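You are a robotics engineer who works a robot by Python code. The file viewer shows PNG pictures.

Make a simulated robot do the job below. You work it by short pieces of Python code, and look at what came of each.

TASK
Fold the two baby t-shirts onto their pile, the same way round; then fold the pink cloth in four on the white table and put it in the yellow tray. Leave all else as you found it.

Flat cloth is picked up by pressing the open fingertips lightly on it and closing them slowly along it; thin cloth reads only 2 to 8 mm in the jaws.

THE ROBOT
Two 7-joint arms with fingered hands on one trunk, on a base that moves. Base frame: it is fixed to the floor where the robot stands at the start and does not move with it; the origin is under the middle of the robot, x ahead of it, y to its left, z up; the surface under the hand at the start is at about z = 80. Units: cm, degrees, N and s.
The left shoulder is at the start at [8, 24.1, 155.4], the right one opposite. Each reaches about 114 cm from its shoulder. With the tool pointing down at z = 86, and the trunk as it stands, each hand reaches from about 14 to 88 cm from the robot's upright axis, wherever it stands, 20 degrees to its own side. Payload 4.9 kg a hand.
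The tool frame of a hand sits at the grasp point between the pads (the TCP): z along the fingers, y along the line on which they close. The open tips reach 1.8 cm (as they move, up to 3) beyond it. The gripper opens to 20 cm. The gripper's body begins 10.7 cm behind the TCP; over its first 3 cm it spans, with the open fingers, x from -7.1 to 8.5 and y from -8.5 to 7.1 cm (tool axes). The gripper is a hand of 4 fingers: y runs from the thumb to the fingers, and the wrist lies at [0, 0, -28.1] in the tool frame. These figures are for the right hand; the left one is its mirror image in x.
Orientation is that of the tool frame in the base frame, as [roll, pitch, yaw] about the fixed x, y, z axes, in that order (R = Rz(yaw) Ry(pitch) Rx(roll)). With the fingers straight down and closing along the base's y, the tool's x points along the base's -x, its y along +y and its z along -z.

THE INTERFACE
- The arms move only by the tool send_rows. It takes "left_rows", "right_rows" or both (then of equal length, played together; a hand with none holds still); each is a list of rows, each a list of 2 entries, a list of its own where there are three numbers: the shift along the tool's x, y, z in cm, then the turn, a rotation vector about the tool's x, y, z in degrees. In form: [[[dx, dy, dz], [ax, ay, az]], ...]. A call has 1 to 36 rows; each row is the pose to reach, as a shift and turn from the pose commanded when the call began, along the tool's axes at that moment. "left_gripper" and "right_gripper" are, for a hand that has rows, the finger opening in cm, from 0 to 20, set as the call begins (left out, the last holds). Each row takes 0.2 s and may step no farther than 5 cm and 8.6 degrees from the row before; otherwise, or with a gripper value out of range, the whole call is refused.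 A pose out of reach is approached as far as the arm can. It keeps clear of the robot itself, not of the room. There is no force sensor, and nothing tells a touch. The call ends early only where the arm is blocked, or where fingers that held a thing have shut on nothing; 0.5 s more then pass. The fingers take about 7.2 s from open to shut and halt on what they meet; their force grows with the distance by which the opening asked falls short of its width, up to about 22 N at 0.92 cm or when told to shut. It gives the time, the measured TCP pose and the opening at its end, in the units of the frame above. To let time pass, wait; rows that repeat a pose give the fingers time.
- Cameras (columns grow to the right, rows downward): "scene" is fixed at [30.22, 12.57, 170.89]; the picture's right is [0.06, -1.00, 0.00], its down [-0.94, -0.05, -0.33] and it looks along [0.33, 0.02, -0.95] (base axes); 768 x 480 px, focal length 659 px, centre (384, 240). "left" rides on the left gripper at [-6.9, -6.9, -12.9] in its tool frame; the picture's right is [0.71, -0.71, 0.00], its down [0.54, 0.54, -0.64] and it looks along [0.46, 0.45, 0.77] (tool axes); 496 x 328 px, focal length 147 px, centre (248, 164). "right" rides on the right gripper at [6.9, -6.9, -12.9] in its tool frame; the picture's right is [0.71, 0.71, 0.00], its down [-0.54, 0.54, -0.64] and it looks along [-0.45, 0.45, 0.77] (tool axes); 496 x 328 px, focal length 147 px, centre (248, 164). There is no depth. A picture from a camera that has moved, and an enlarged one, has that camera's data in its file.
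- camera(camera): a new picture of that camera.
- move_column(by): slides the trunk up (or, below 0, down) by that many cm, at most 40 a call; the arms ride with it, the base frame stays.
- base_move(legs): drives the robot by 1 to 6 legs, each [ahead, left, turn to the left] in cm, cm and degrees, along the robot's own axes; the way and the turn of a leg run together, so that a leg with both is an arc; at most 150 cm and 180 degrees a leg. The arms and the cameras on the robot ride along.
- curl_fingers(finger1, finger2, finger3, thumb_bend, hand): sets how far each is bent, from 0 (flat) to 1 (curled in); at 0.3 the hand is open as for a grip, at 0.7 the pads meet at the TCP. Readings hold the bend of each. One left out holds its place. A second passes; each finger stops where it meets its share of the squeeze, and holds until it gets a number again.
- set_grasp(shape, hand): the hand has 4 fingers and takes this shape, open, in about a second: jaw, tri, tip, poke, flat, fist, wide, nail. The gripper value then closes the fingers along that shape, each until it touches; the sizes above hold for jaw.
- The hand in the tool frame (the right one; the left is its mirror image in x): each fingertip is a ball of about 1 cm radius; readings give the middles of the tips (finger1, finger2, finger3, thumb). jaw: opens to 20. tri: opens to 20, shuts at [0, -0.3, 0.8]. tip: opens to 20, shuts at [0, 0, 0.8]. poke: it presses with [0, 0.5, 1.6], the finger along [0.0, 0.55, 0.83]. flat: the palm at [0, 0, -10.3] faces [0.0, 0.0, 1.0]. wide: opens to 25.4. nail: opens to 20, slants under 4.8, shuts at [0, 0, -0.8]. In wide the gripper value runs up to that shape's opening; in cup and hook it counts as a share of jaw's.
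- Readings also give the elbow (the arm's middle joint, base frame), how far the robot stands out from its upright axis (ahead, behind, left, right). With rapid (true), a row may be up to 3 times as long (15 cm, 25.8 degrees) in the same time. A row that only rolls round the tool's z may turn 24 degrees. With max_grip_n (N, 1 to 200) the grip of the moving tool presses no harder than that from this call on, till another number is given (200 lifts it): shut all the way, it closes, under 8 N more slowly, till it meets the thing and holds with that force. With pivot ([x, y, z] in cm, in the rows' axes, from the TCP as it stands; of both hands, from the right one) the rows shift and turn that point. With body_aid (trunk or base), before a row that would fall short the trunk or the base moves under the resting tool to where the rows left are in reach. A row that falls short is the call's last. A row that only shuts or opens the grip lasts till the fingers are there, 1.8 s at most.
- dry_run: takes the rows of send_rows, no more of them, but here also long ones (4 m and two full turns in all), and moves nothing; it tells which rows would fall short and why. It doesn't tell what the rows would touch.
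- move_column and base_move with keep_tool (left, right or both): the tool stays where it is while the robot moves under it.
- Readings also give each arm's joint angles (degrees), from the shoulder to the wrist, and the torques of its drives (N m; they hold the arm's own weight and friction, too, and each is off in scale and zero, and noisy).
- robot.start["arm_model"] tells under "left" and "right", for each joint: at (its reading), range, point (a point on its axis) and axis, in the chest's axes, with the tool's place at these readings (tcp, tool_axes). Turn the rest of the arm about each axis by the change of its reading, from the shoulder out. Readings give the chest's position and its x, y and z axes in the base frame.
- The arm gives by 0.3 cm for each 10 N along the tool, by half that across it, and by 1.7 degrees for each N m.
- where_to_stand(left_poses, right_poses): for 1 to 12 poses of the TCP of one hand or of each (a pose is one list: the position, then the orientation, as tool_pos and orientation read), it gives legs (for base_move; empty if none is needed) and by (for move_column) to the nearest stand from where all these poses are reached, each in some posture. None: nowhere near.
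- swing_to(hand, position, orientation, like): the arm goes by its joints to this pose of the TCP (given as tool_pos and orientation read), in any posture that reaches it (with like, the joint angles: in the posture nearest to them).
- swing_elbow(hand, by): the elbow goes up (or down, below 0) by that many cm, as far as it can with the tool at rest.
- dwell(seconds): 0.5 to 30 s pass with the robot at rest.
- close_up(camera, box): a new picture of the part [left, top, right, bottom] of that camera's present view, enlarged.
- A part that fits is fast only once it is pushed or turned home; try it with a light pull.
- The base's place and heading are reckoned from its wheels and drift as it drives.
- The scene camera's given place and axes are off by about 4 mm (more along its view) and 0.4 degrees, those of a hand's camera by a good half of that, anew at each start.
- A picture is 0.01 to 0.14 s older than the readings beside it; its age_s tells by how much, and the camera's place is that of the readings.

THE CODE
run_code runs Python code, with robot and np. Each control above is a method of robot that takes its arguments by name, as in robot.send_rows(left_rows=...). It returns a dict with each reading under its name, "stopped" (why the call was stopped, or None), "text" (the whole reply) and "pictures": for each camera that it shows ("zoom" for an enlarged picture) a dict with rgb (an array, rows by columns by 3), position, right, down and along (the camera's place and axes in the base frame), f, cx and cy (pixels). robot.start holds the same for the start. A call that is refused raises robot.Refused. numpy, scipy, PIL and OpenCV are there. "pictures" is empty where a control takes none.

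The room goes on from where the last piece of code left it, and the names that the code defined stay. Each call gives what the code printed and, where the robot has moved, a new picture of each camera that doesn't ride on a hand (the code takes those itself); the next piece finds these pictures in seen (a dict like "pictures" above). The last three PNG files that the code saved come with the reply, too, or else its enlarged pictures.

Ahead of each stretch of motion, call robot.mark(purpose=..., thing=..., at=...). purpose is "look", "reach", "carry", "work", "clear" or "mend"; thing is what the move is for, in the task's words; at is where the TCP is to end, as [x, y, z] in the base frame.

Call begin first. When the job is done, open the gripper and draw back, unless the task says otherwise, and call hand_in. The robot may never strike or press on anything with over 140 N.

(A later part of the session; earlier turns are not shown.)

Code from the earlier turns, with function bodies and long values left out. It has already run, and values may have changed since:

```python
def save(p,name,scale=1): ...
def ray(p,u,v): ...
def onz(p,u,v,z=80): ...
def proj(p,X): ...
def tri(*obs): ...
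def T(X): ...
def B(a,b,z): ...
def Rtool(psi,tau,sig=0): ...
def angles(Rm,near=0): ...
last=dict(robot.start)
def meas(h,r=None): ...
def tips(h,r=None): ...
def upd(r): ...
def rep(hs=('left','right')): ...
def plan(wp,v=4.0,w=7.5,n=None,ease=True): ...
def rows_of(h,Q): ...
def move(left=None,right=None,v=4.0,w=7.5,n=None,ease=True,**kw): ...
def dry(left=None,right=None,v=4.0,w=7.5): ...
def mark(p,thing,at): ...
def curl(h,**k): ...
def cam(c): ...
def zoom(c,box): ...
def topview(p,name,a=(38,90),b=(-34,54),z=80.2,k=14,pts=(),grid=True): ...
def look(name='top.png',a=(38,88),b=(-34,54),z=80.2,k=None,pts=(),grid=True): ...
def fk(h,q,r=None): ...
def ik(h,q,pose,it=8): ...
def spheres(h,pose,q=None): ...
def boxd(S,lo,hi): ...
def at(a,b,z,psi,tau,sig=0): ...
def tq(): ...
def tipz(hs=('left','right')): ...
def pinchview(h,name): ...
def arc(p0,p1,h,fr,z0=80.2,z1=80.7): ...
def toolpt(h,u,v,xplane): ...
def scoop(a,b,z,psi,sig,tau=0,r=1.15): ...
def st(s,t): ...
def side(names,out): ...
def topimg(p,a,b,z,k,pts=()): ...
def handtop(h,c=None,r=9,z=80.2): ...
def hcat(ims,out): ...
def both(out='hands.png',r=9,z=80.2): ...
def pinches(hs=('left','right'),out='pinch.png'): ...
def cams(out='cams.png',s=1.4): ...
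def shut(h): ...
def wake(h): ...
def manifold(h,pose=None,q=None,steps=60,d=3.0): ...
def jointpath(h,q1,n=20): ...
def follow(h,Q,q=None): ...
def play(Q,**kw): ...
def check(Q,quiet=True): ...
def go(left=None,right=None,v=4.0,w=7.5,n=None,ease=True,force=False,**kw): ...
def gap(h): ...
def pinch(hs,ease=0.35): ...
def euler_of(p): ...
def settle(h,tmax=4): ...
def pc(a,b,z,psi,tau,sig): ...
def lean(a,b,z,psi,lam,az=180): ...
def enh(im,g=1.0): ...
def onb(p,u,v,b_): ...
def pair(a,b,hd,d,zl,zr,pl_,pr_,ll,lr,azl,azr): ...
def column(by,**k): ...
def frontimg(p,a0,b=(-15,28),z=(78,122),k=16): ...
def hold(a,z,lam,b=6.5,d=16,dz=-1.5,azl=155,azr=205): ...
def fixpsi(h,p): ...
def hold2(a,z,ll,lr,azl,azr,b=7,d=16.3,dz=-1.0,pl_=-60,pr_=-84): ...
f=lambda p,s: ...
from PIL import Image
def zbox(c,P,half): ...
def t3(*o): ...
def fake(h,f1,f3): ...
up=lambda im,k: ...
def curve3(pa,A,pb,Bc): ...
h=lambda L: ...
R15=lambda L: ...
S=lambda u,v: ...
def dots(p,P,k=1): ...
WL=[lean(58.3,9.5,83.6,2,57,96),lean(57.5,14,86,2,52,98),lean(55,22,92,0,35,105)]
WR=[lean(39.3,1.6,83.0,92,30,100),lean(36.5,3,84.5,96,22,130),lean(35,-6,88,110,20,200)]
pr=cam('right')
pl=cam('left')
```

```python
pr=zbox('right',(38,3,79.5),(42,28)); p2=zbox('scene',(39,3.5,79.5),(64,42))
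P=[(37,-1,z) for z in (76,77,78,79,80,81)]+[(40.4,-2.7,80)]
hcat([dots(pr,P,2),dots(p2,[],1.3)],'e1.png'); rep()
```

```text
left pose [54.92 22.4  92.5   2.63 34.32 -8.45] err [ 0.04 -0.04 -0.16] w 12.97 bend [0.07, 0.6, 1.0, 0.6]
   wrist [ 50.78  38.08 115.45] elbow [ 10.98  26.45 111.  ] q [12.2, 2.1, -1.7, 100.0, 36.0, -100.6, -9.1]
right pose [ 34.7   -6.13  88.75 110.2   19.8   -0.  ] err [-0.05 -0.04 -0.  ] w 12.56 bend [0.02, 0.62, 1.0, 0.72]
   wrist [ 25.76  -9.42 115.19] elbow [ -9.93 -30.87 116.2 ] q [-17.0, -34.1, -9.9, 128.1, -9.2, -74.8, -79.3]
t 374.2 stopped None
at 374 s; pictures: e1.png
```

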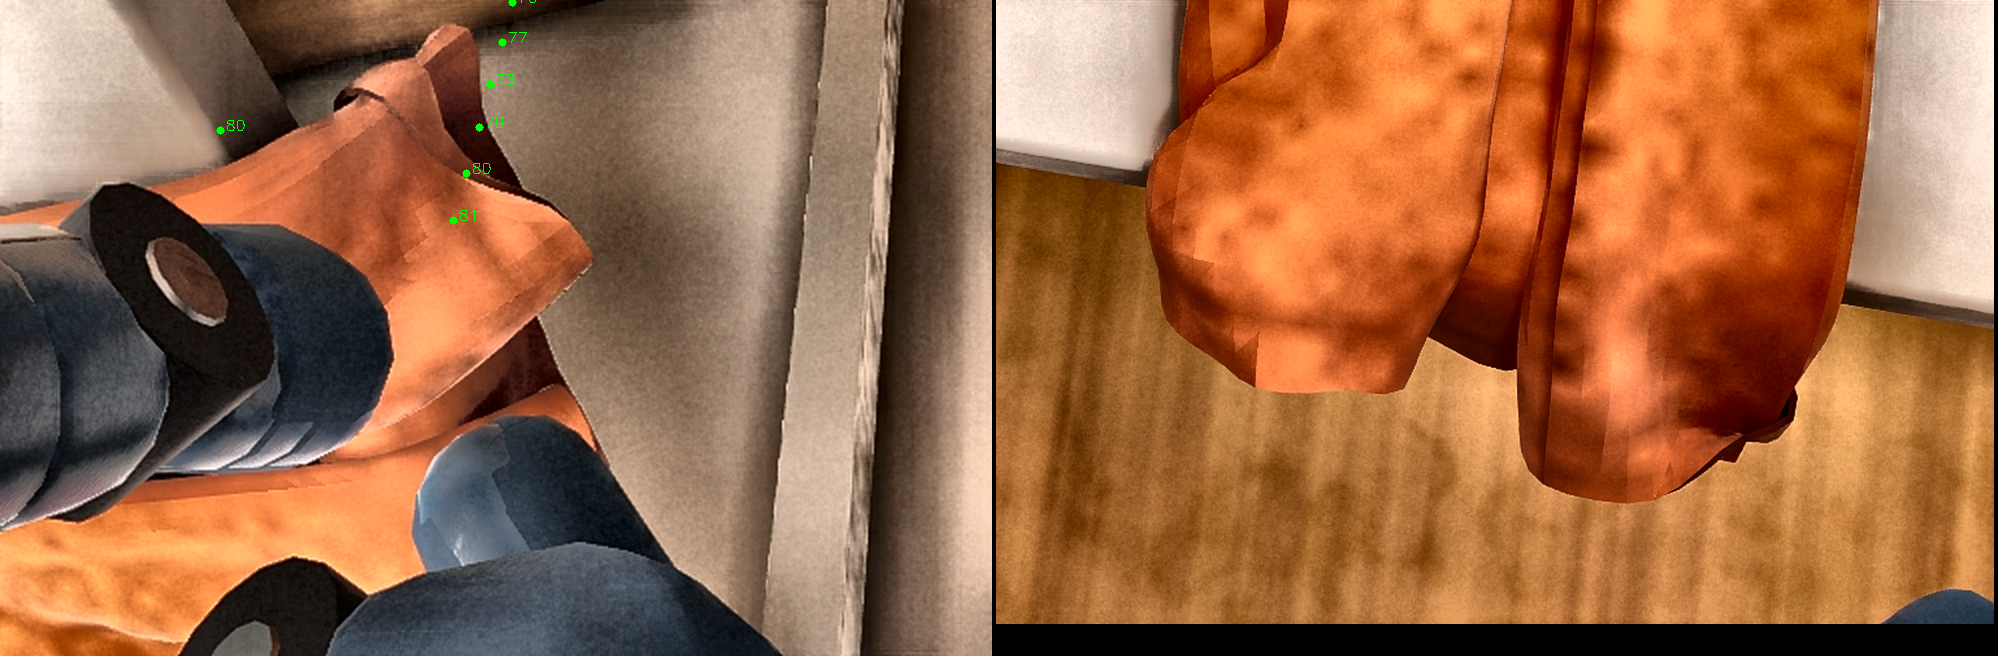

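```python
def scoopR(a,b,z,psi,lam,az,r=1.15):
    p=lean(a,b,z,psi,lam,az); Rm=Rtool(*p[3:]); p[:3]=np.array([a,b,z])-Rm@np.array([0,r,0.8]); return p
for lam,az in ((42,180),(42,195),(38,190)):
    W=[scoopR(33,-3,83,145,30,195),scoopR(33.8,2.5,77,178,lam,az),scoopR(35.6,3.3,74.2,180,lam,az),scoopR(39.1,3.3,74.3,180,lam,az),scoopR(39.1,3.3,77,180,lam,az),scoopR(38.6,3.3,80.3,180,lam,az)]
    Q=dry(right=W,v=2.5,w=7.5); check(Q,quiet=False)
```

```text
18 rows: every row is in reach
right fingertips at the last pose, as now bent (base frame): [[36.9, -14.5, 82.4], [37.2, -0.5, 79.0], [34.9, -2.7, 85.9], [39.4, -0.7, 81.6]]
18 rows OK {'r shelf': (29.4, 0), 'r wall': (41.6, 12), 'r table': (0.7, 14), 'r ik': (-0.0, 17), 'r lim': (19.6, 0), 'arms': (16.3, 17)} {'right': [-36.0, -23.0, -17.0, 103.0, -46.0, -63.0, -109.0]}
18 rows: every row is in reach
right fingertips at the last pose, as now bent (base frame): [[37.8, -14.7, 79.9], [37.2, -0.3, 79.1], [35.1, -3.9, 85.4], [39.4, -0.9, 81.6]]
18 rows BAD {'r shelf': (29.4, 0), 'r wall': (44.1, 17), 'r table': (-0.3, 14), 'r ik': (-0.0, 17), 'r lim': (19.5, 0), 'arms': (19.7, 17)} {'right': [-39.0, -27.0, -10.0, 107.0, -38.0, -50.0, -110.0]}
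18 rows: every row is in reach
right fingertips at the last pose, as now bent (base frame): [[37.6, -14.7, 80.9], [37.2, -0.4, 79.1], [35.4, -3.5, 85.8], [39.5, -0.8, 81.5]]
18 rows OK {'r shelf': (29.4, 0), 'r wall': (43.1, 12), 'r table': (-0.0, 14), 'r ik': (-0.0, 17), 'r lim': (19.6, 0), 'arms': (18.5, 17)} {'right': [-39.0, -25.0, -10.0, 107.0, -35.0, -58.0, -114.0]}
at 374 s; pictures: scene
```

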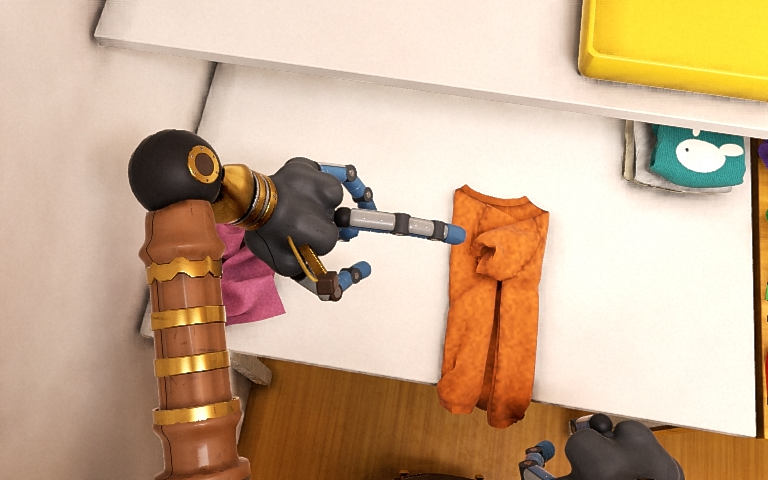

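```python
mark('reach','orange baby t-shirt, hem',[38.9,3.3,81.5])
upd(robot.set_grasp(shape='tip',hand='right')); curl('right',finger2=0.69,thumb_bend=0.22)
print(last['right_fingertips'],last['right_bend'])
lam,az=42,180
go(right=[scoopR(32,-3,84,140,28,195),scoopR(32.5,2,79,172,40,182),scoopR(34.2,3.3,75.5,180,lam,az)],v=2.5,w=7.5)
print(tips('right').round(1)); rep()
pr=cam('right'); P=[(38,3.3,z) for z in (75,76,77,78,79,80)]
pr=zbox('right',(38,3.3,78),(90,60)); hcat([dots(pr,P,2)],'e1.png')
```

```text
[[14.26, -0.04, -0.85], [0.02, 7.11, 1.52], [-14.53, 0.0, -1.34], [0.01, -12.28, 0.24]] [0.0, 0.45, 0.0, 0.31]
13 rows OK {} 
[[ 33.9 -10.9  77.5]
 [ 34.    3.3  75.3]
 [ 33.5  17.8  77.8]
 [ 44.    3.4  85.4]]
left pose [54.92 22.42 92.53  2.6  34.43 -8.52] err [ 0.03 -0.02 -0.13] w 12.97 bend [0.07, 0.6, 1.0, 0.6]
   wrist [ 50.76  38.14 115.45] elbow [ 10.98  26.45 110.9 ] q [12.2, 2.0, -1.7, 100.1, 36.0, -100.7, -9.0]
right pose [ 34.41   3.31  76.79 180.29  -0.13  41.8 ] err [-0.11  0.01 -0.07] w 17.69 bend [0.0, 0.69, 0.0, 0.31]
   wrist [15.68  3.29 97.74] elbow [ -1.1  -31.67 112.9 ] q [-36.5, -23.4, -20.6, 96.2, -51.5, -60.7, -99.3]
t 379.5 stopped None
at 379 s; pictures: scene, e1.png
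```

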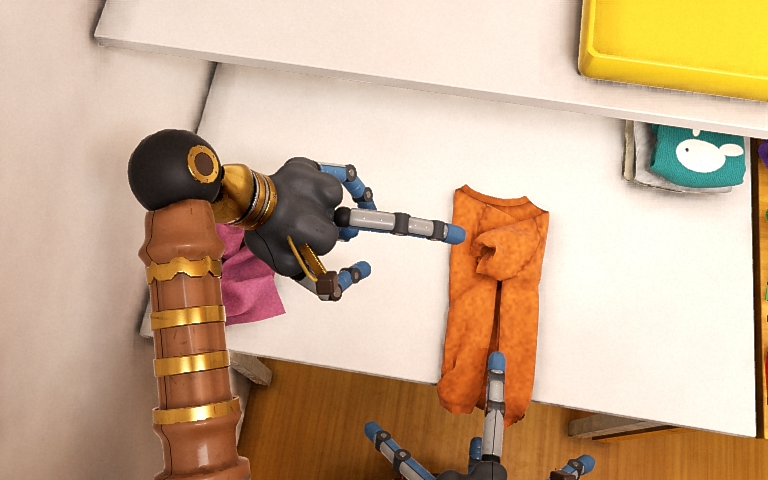

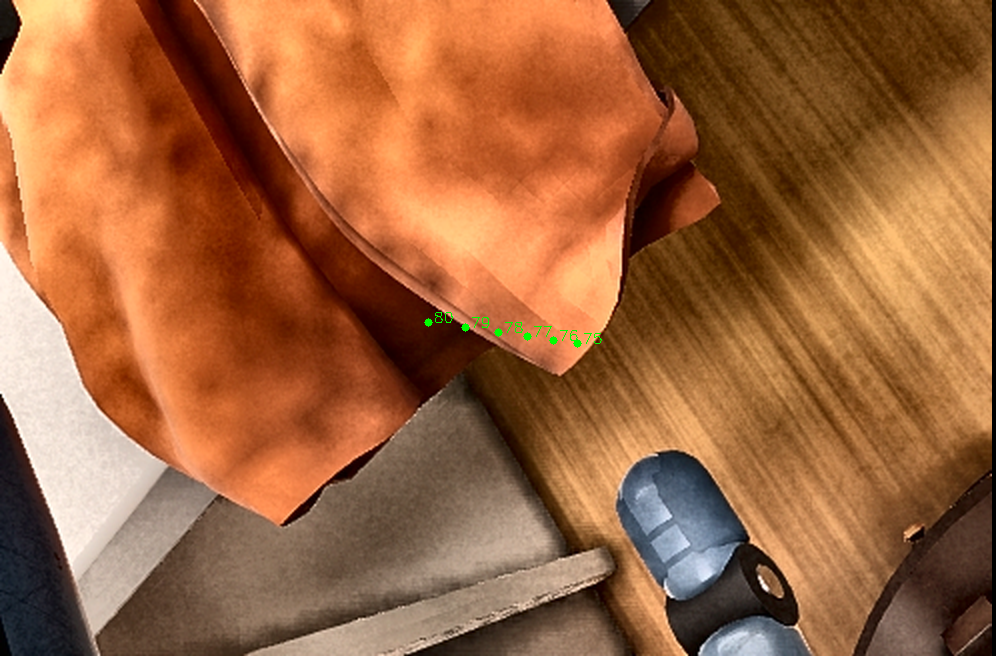

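```python
go(right=[scoopR(36,3.3,74.4,180,42,180),scoopR(39.1,3.3,74.8,180,42,180),scoopR(39.2,3.3,77.3,180,42,180),scoopR(38.9,3.3,80.2,180,42,180)],v=1.5,force=True)
print(tips('right').round(1))
pr=zbox('right',(38,3.3,81),(75,50)); p2=zbox('scene',(41,3.5,81),(80,52)); hcat([dots(pr,[],2),p2['rgb']],'e1.png')
```

```text
10 rows OK {'r table': (0.4, 5)} 
[[ 38.7 -11.   82.2]
 [ 38.7   3.2  80. ]
 [ 38.2  17.8  82.5]
 [ 48.7   3.3  90.1]]
at 382 s; pictures: scene, e1.png
```

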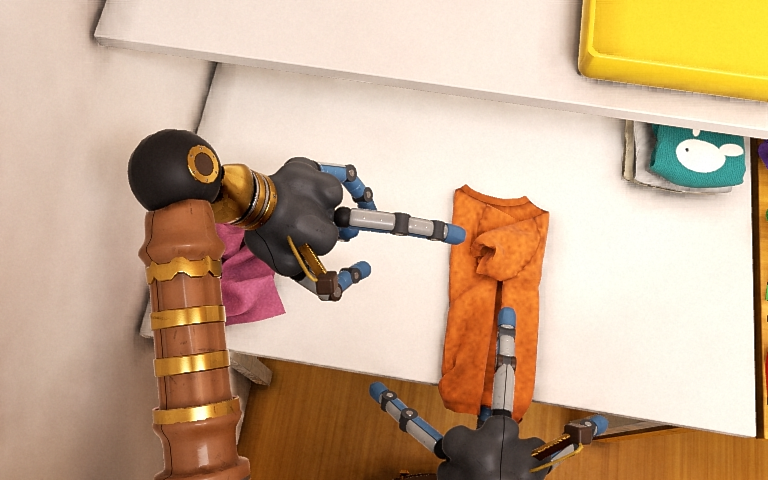

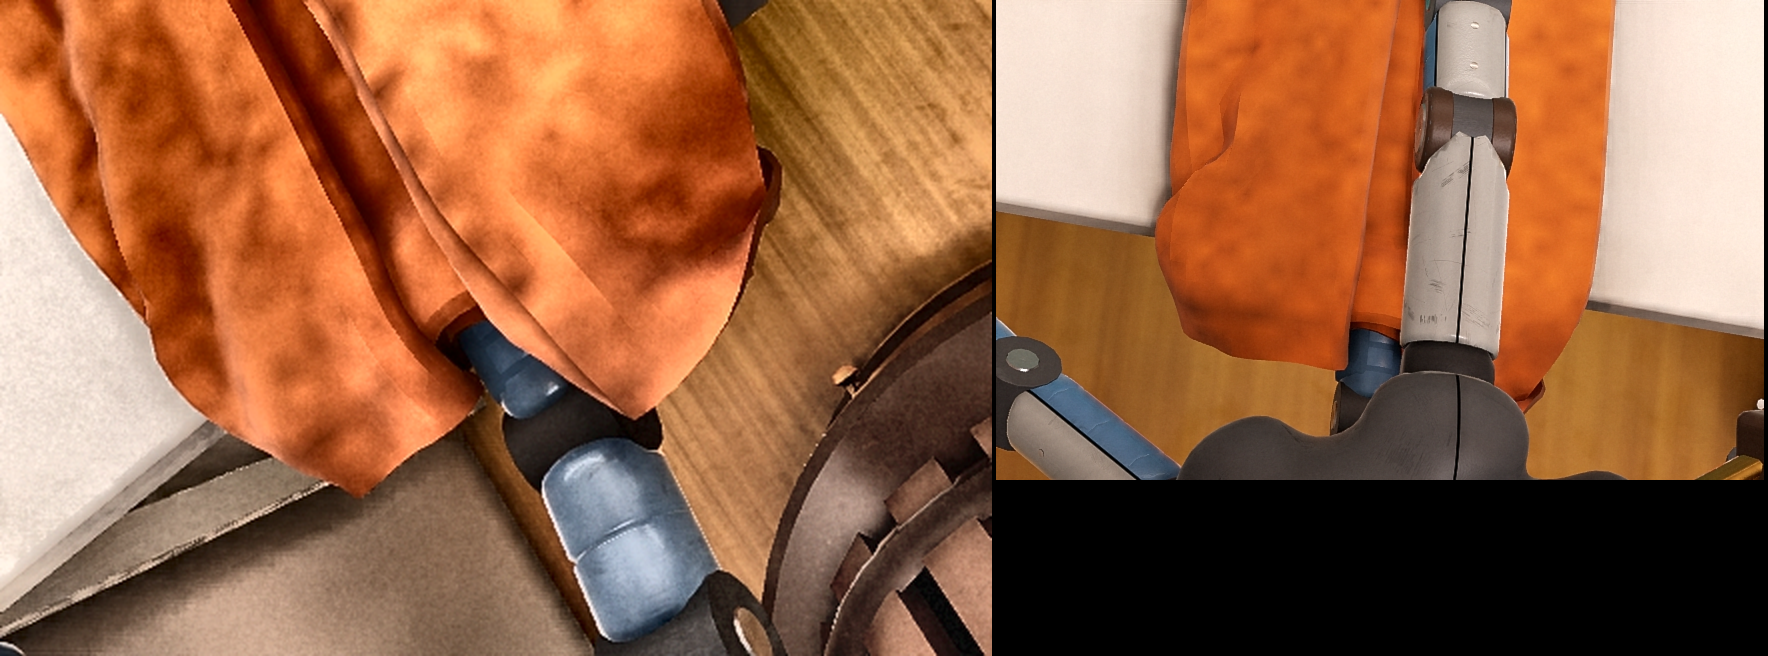

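```python
go(right=[scoopR(39.6,3.1,81.2,180,44,180)],v=1.0,force=True)
mark('work','orange baby t-shirt, hem',[40.3,3.1,82])
curl('right',finger2=0.72,thumb_bend=0.72); settle('right',5)
if gap('right')>0.45: curl('right',finger2=0.72,thumb_bend=0.72)
print(gap('right'),tips('right').round(1))
pr=zbox('right',(39,3.3,81.5),(75,50)); p2=zbox('scene',(41,3.5,81),(80,52)); hcat([dots(pr,[],2),p2['rgb']],'e1.png')
```

```text
2 rows OK {'r table': (2.0, 0)} 
right gap 0.02 [0.0, 0.71, 0.0, 0.7] [[-0.02, 0.77, 0.59], [0.02, -1.21, 0.97]]
0.016531675922794253 [[ 39.3 -11.2  83.2]
 [ 39.6   3.1  81.5]
 [ 38.8  17.6  83.4]
 [ 41.3   3.   82.6]]
at 385 s; pictures: scene, e1.png
```

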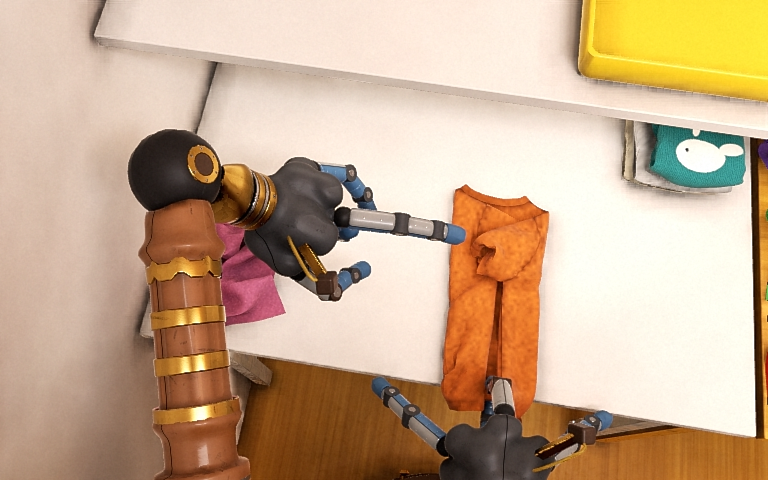

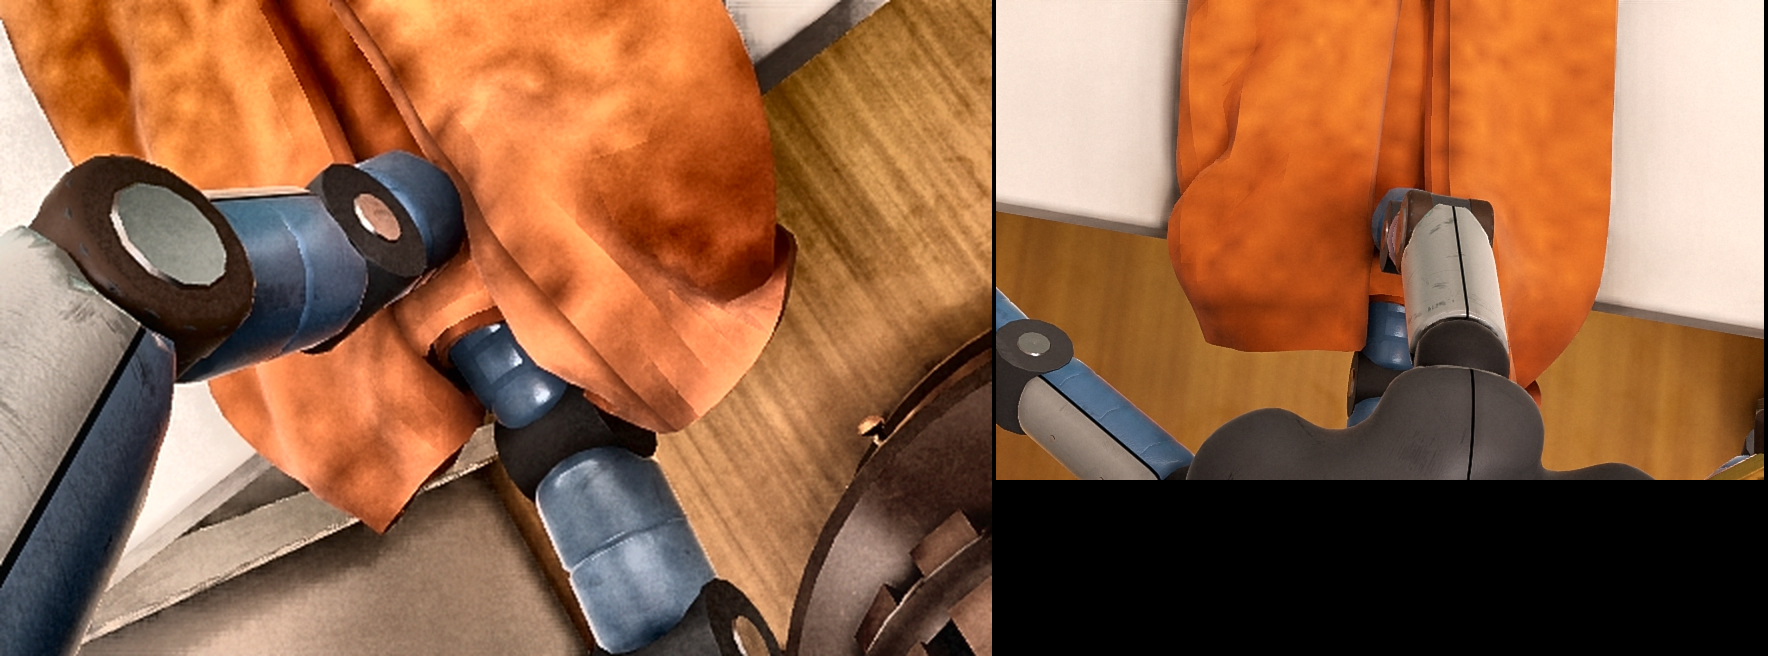

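```python
mark('work','orange baby t-shirt, fold hem to collar',[62.5,4.2,86.3])
WR=[lean(41.8,3.2,86.5,180,38,180),lean(46,3.5,90.5,180,28,180),lean(52.5,3.8,92.3,180,19,180),lean(58.5,4.1,90.3,180,13,180),lean(62.5,4.2,86.3,180,9,180)]
WL=[lean(53,28,95,0,28,112),lean(51,33,96,0,22,120),lean(50,36,96,0,18,135),lean(50,36.5,96,0,17,138),lean(50,36.5,96,0,17,138)]
go(left=WL,right=WR,v=2.0,w=6); print(gap('right'))
pr=cam('right'); p=look('t.png',a=(40,76),b=(-14,22)); pl=zbox('left',(58,4,83),(60,40))
hcat([np.array(Image.open('t.png').convert('RGB')),up(np.vstack([enh(pr['rgb']),enh(pl['rgb'])]),1.6)],'e1.png')
```

```text
19 rows OK {'r shelf': (3.3, 18), 'r table': (2.7, 0)} 
-0.12026597626153746
at 390 s; pictures: scene, t.png, e1.png
```

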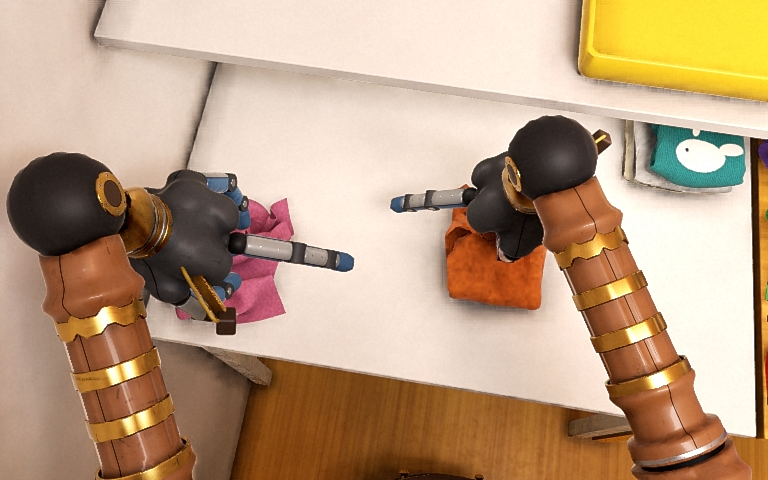

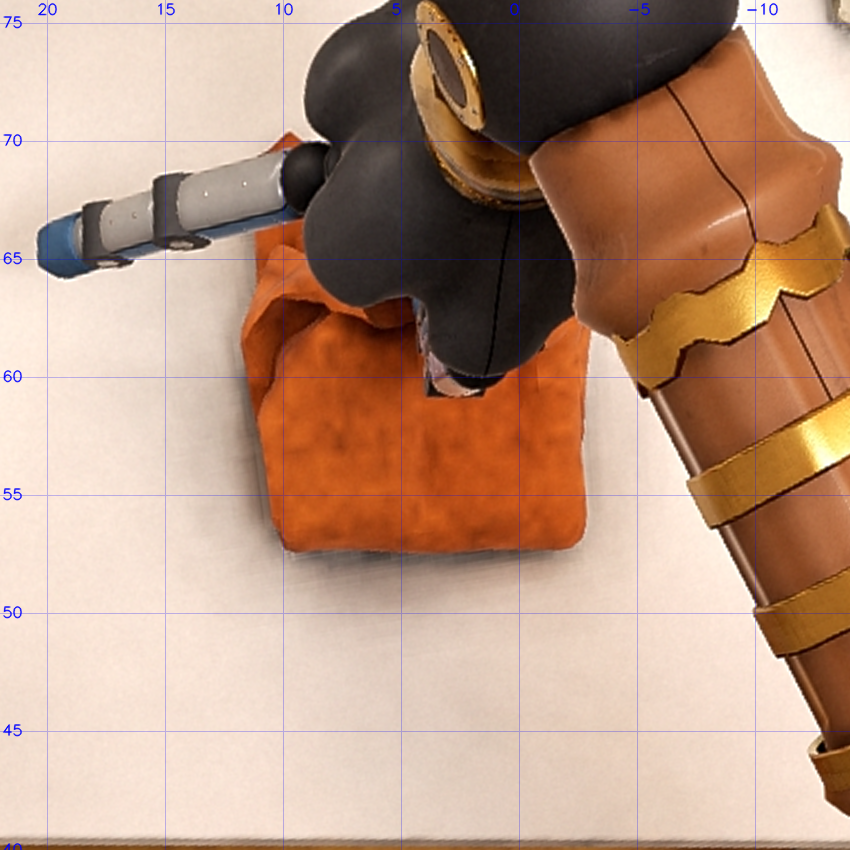

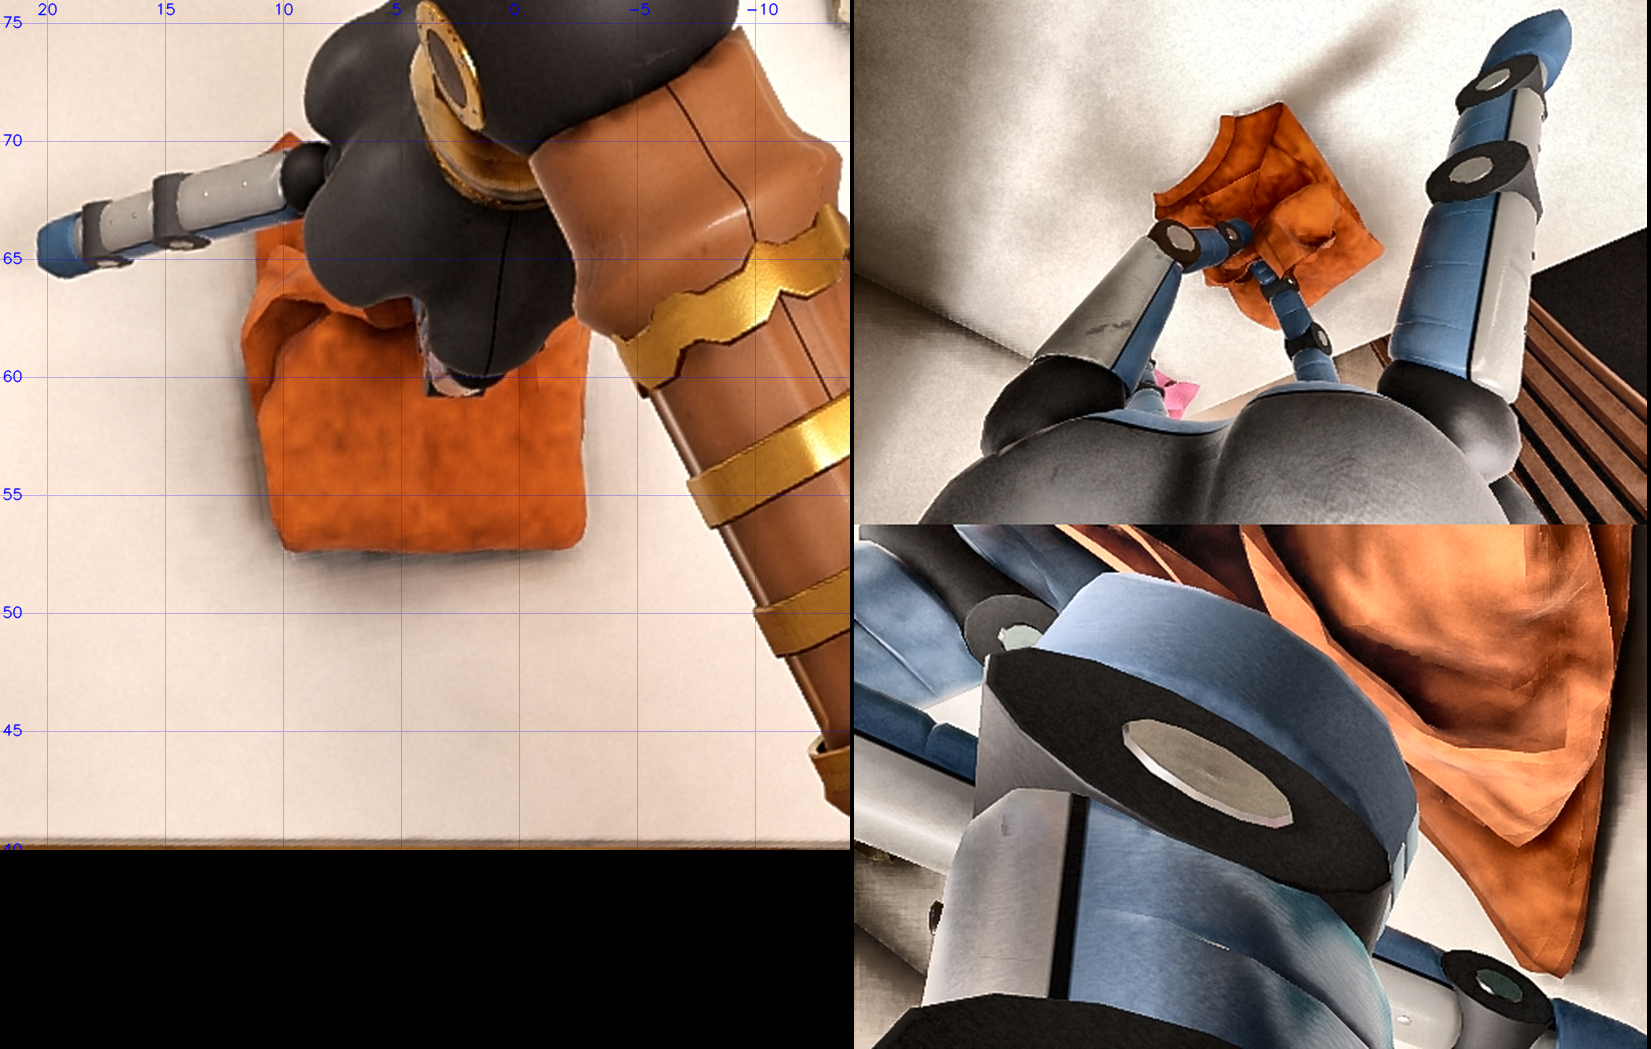

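```python
pr=zbox('right',(62,4,84),(66,66)); hcat([dots(pr,[],2.5)],'e1.png')
print(T(pr['position']))
```

```text
[ 67.21  -2.62 100.85]
at 390 s; pictures: e1.png
```

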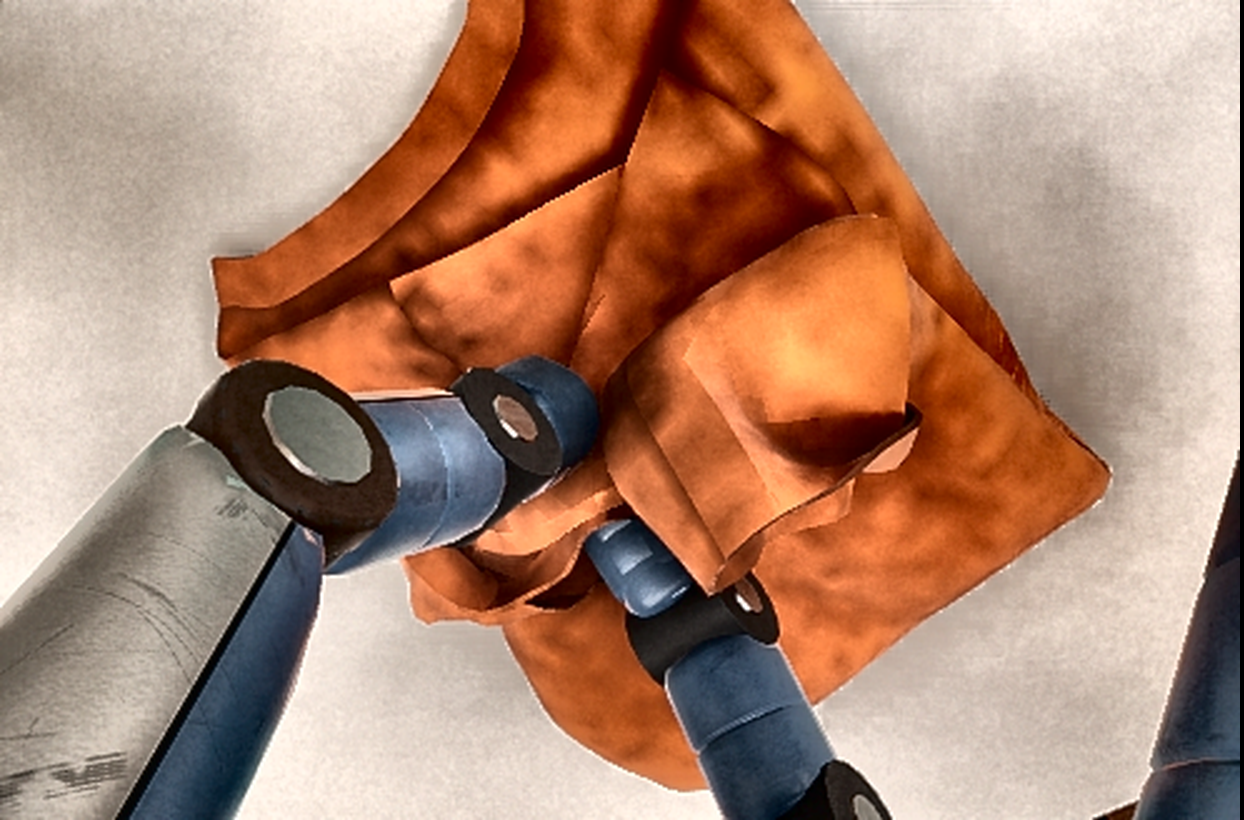

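```python
mark('work','orange baby t-shirt, lay the hem on the collar',[68,4.2,85.8])
go(right=[lean(63.2,4.2,86.6,180,9,180)],v=1)
curl('right',thumb_bend=0.5,finger2=0.69)
go(right=[scoopR(64.5,4.0,86.0,180,15,180),scoopR(67,4.0,85.3,180,21,180)],v=1.2)
pr=zbox('right',(64,4,84),(90,90)); p=look('t.png',a=(44,76),b=(-12,20))
hcat([np.array(Image.open('t.png').convert('RGB')),dots(pr,[],2)],'e1.png')
```

```text
1 rows OK {'r shelf': (2.7, 0)} 
7 rows OK {'r shelf': (2.7, 0)}
at 394 s; pictures: scene, t.png, e1.png
```

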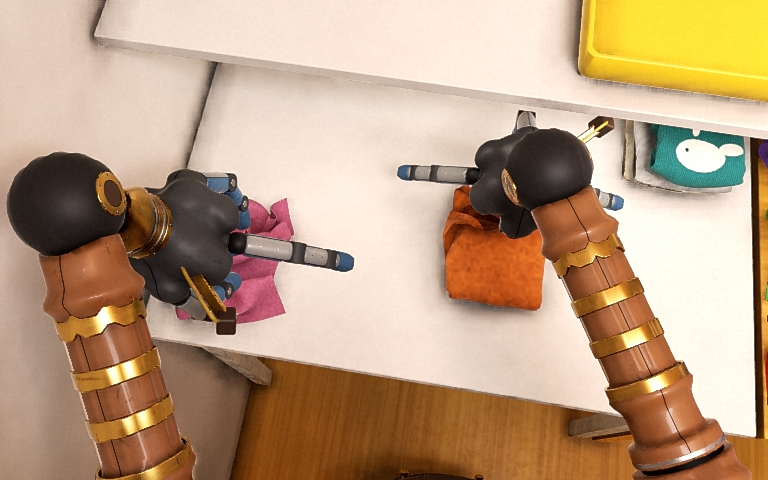

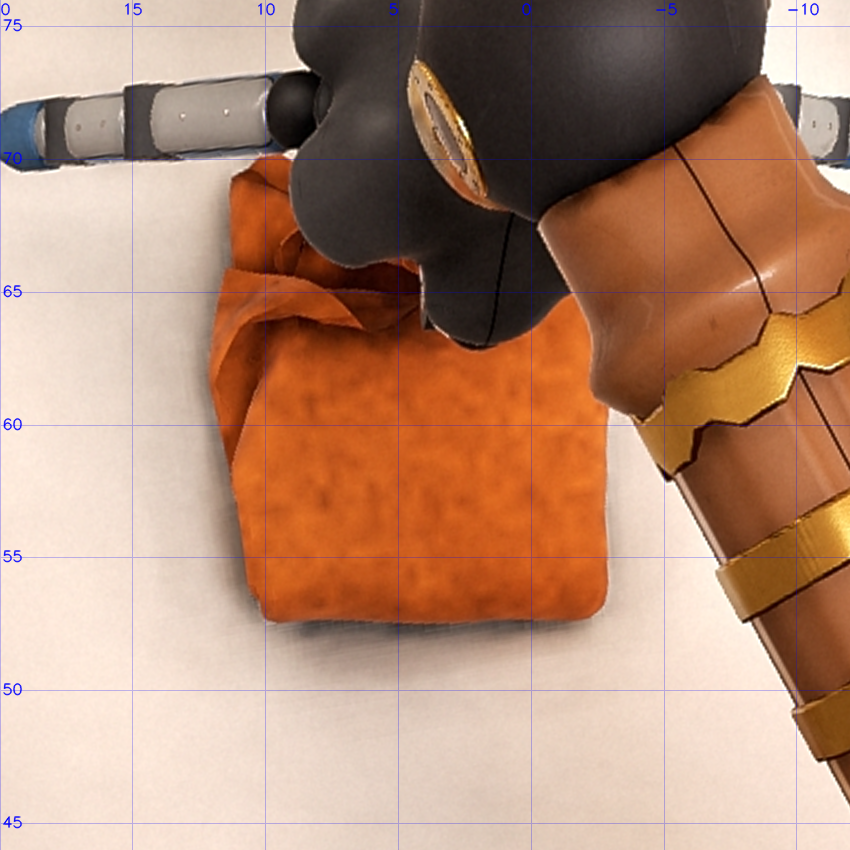

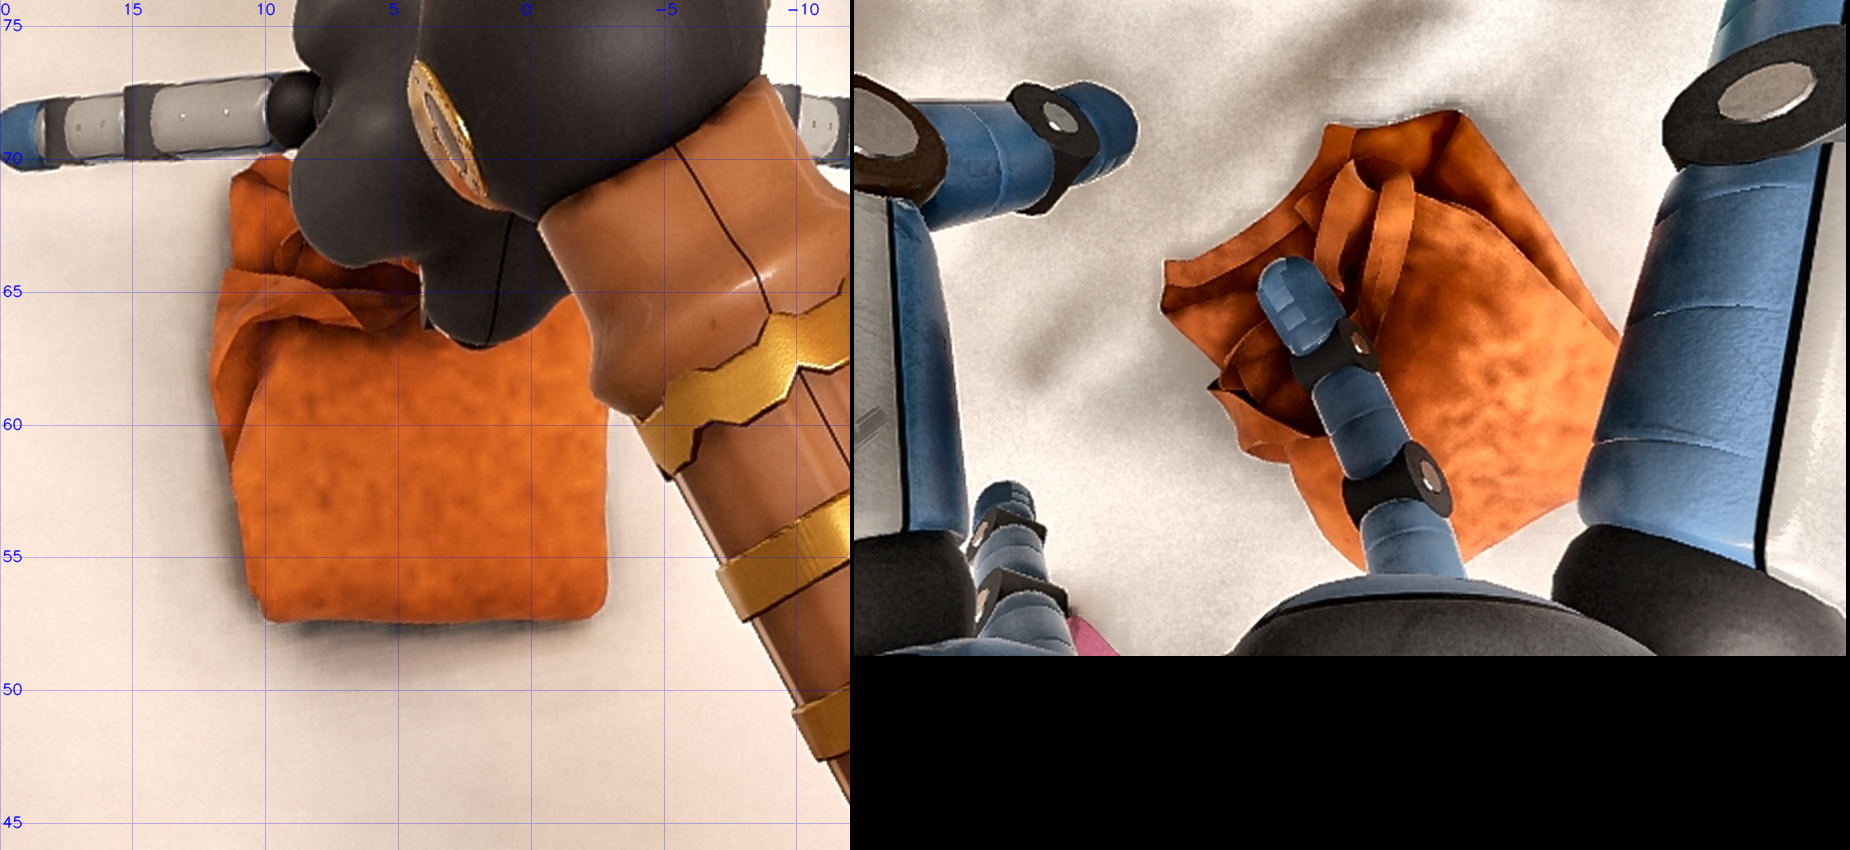

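```python
mark('reach','orange baby t-shirt, left hem corner',[60,8,87])
go(right=[scoopR(68,4.2,87.5,180,23,180),scoopR(65,5.5,90,180,23,183),scoopR(60,7.5,87.5,180,24,190)],v=2)
pr=zbox('right',(63,5,83),(90,90)); p=look('t.png',a=(48,74),b=(-8,18))
hcat([np.array(Image.open('t.png').convert('RGB')),dots(pr,[],2)],'e1.png')
```

```text
9 rows OK {'r shelf': (2.3, 2)}
at 396 s; pictures: scene, t.png, e1.png
```

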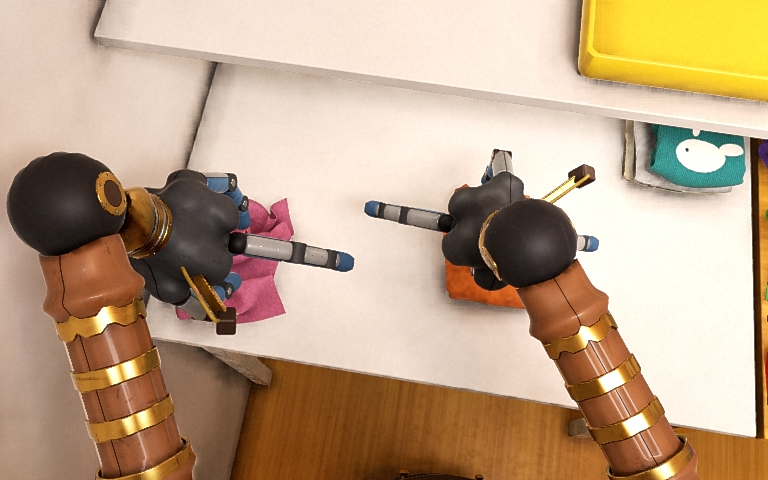

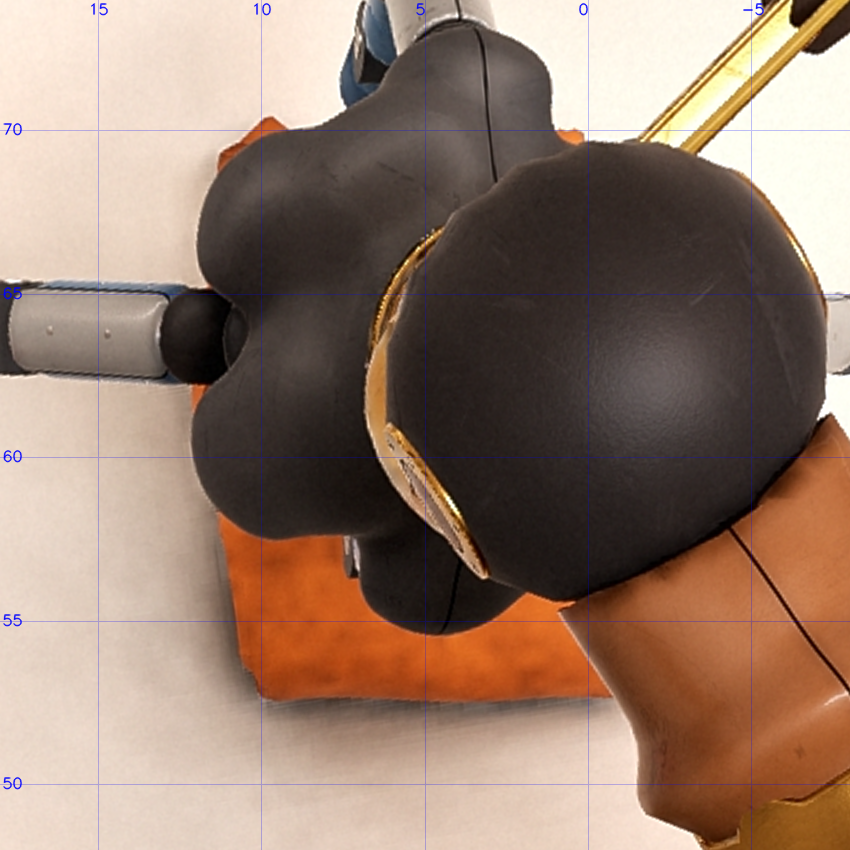

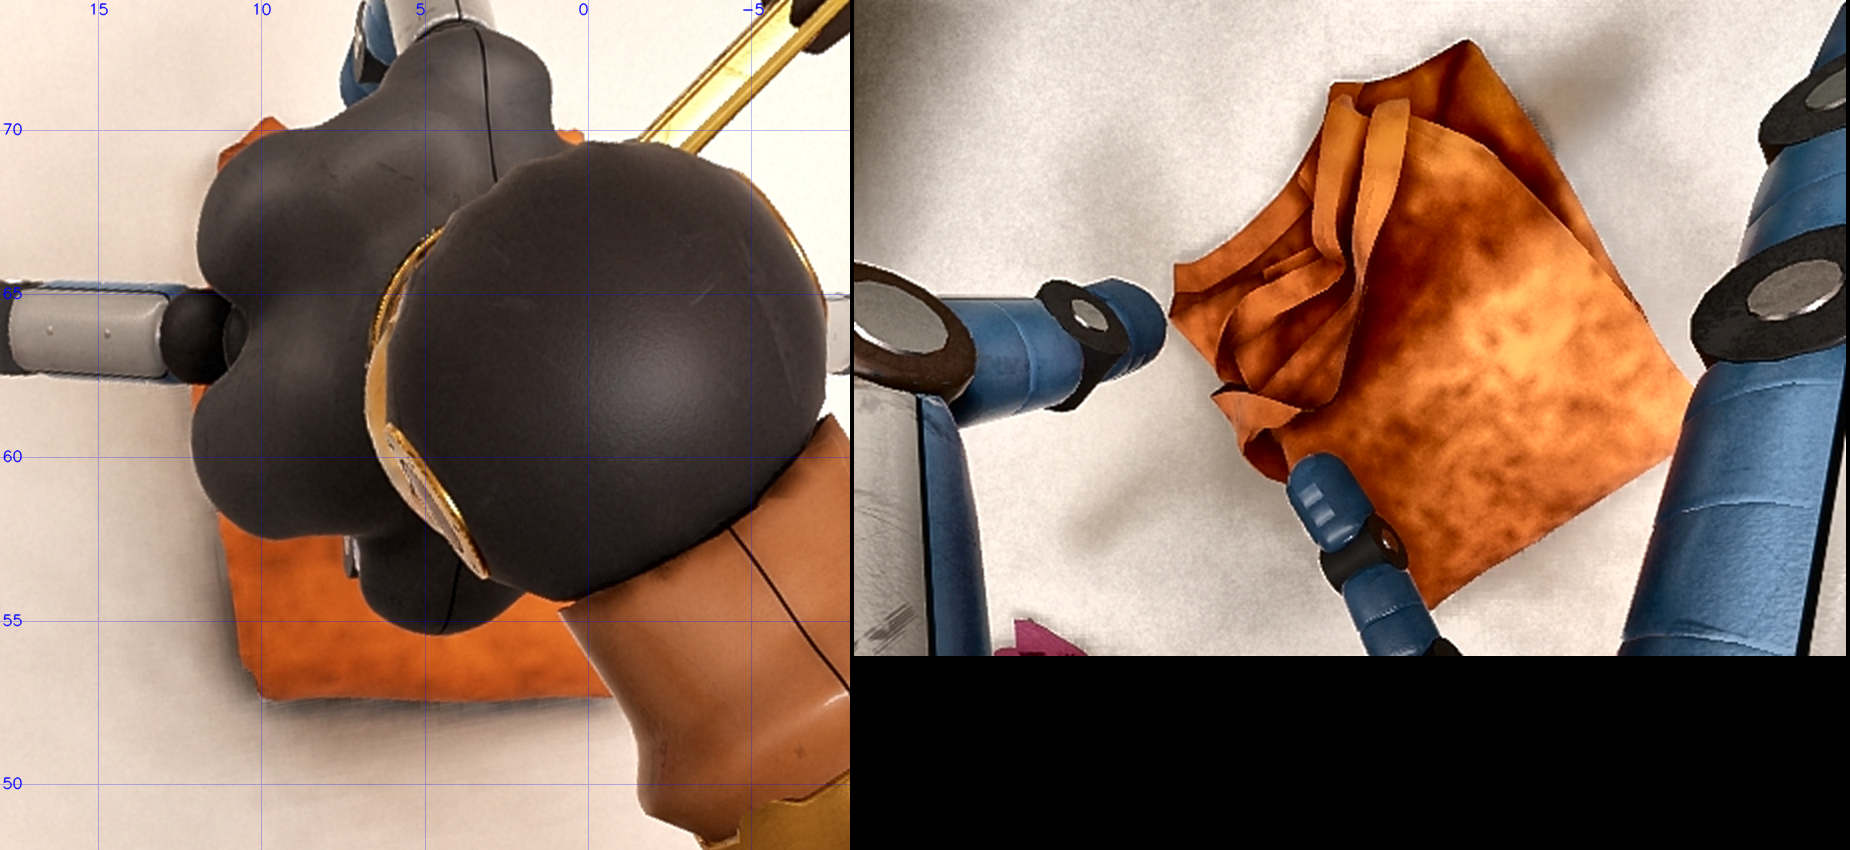

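```python
mark('work','orange baby t-shirt, smooth the hem',[68,7.3,85])
go(right=[scoopR(61.3,7.5,85.3,180,22,188),scoopR(64.5,7.4,85.0,180,22,186),scoopR(68,7.2,84.6,180,24,185),scoopR(69.5,7,86.5,180,26,185),scoopR(65,6,89.5,180,20,185),lean(59,4.2,88.5,180,4,200)],v=1.8)
curl('right',finger2=0.58,thumb_bend=0.58)
pr=zbox('right',(61,4,83),(90,90)); pl=zbox('left',(61,4,82),(60,40))
hcat([dots(pr,[],2),dots(pl,[],1.5)],'e1.png')
```

```text
16 rows OK {'r shelf': (2.3, 8)}
at 401 s; pictures: scene, e1.png
```

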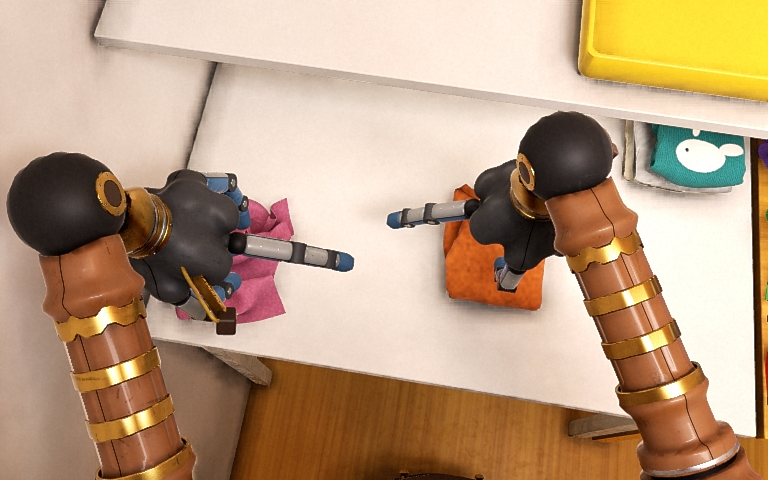

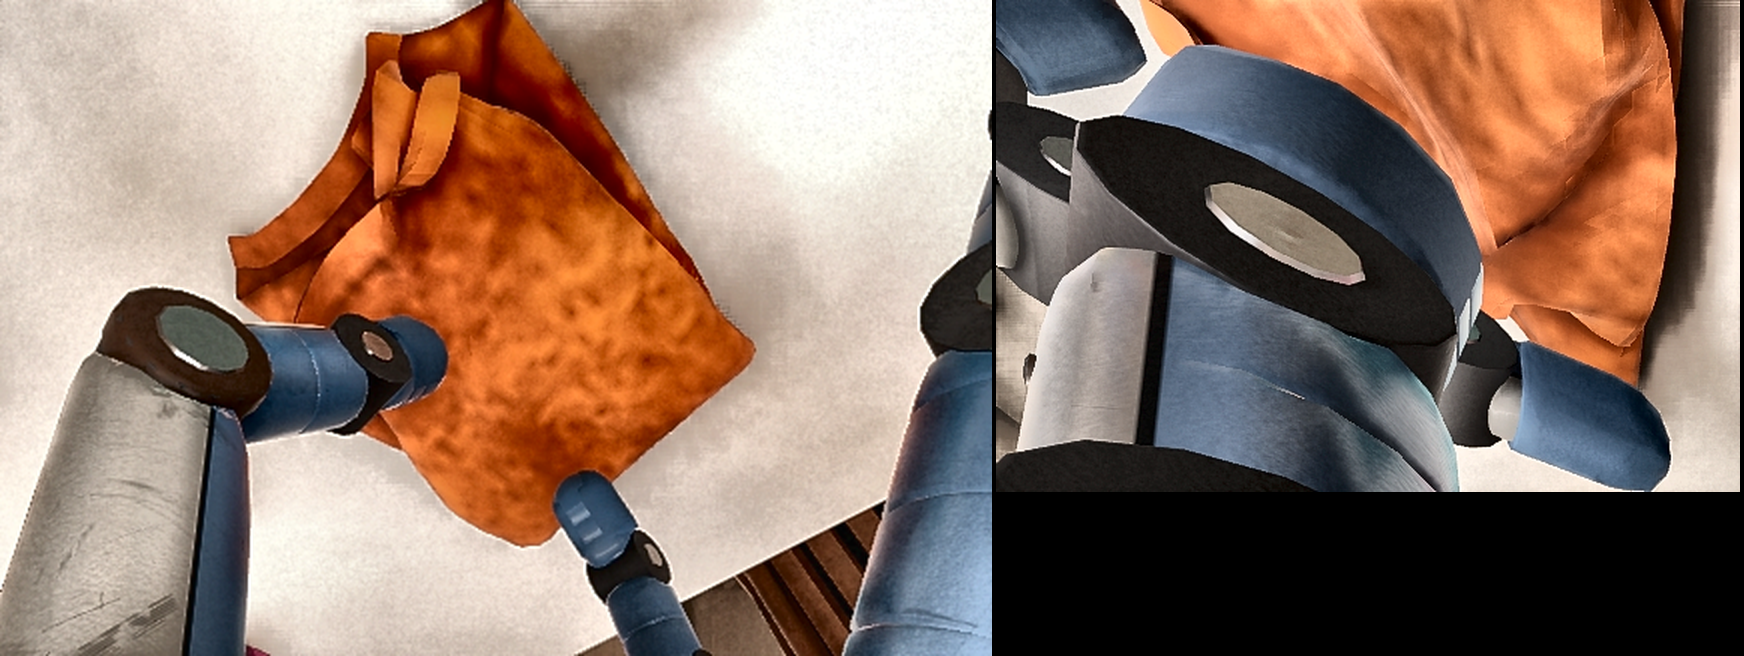

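```python
mark('reach','orange baby t-shirt, folded',[61.6,4.1,82.6])
go(right=[lean(61.3,4.1,85.5,180,6,180),lean(61.7,4.1,82.6,180,6,180)],v=1.5); tipz(['right'])
pr=zbox('right',(61,4,82),(90,90)); hcat([dots(pr,[],1.6)],'e1.png')
```

```text
7 rows OK {'r shelf': (2.4, 5)} 
   right tip bottoms [81.06 81.86] dz -0.1 dang [ 0.2  0.1 -0.4] gap 6.44 [0.0, 0.57, 0.0, 0.57]
at 403 s; pictures: scene, e1.png
```

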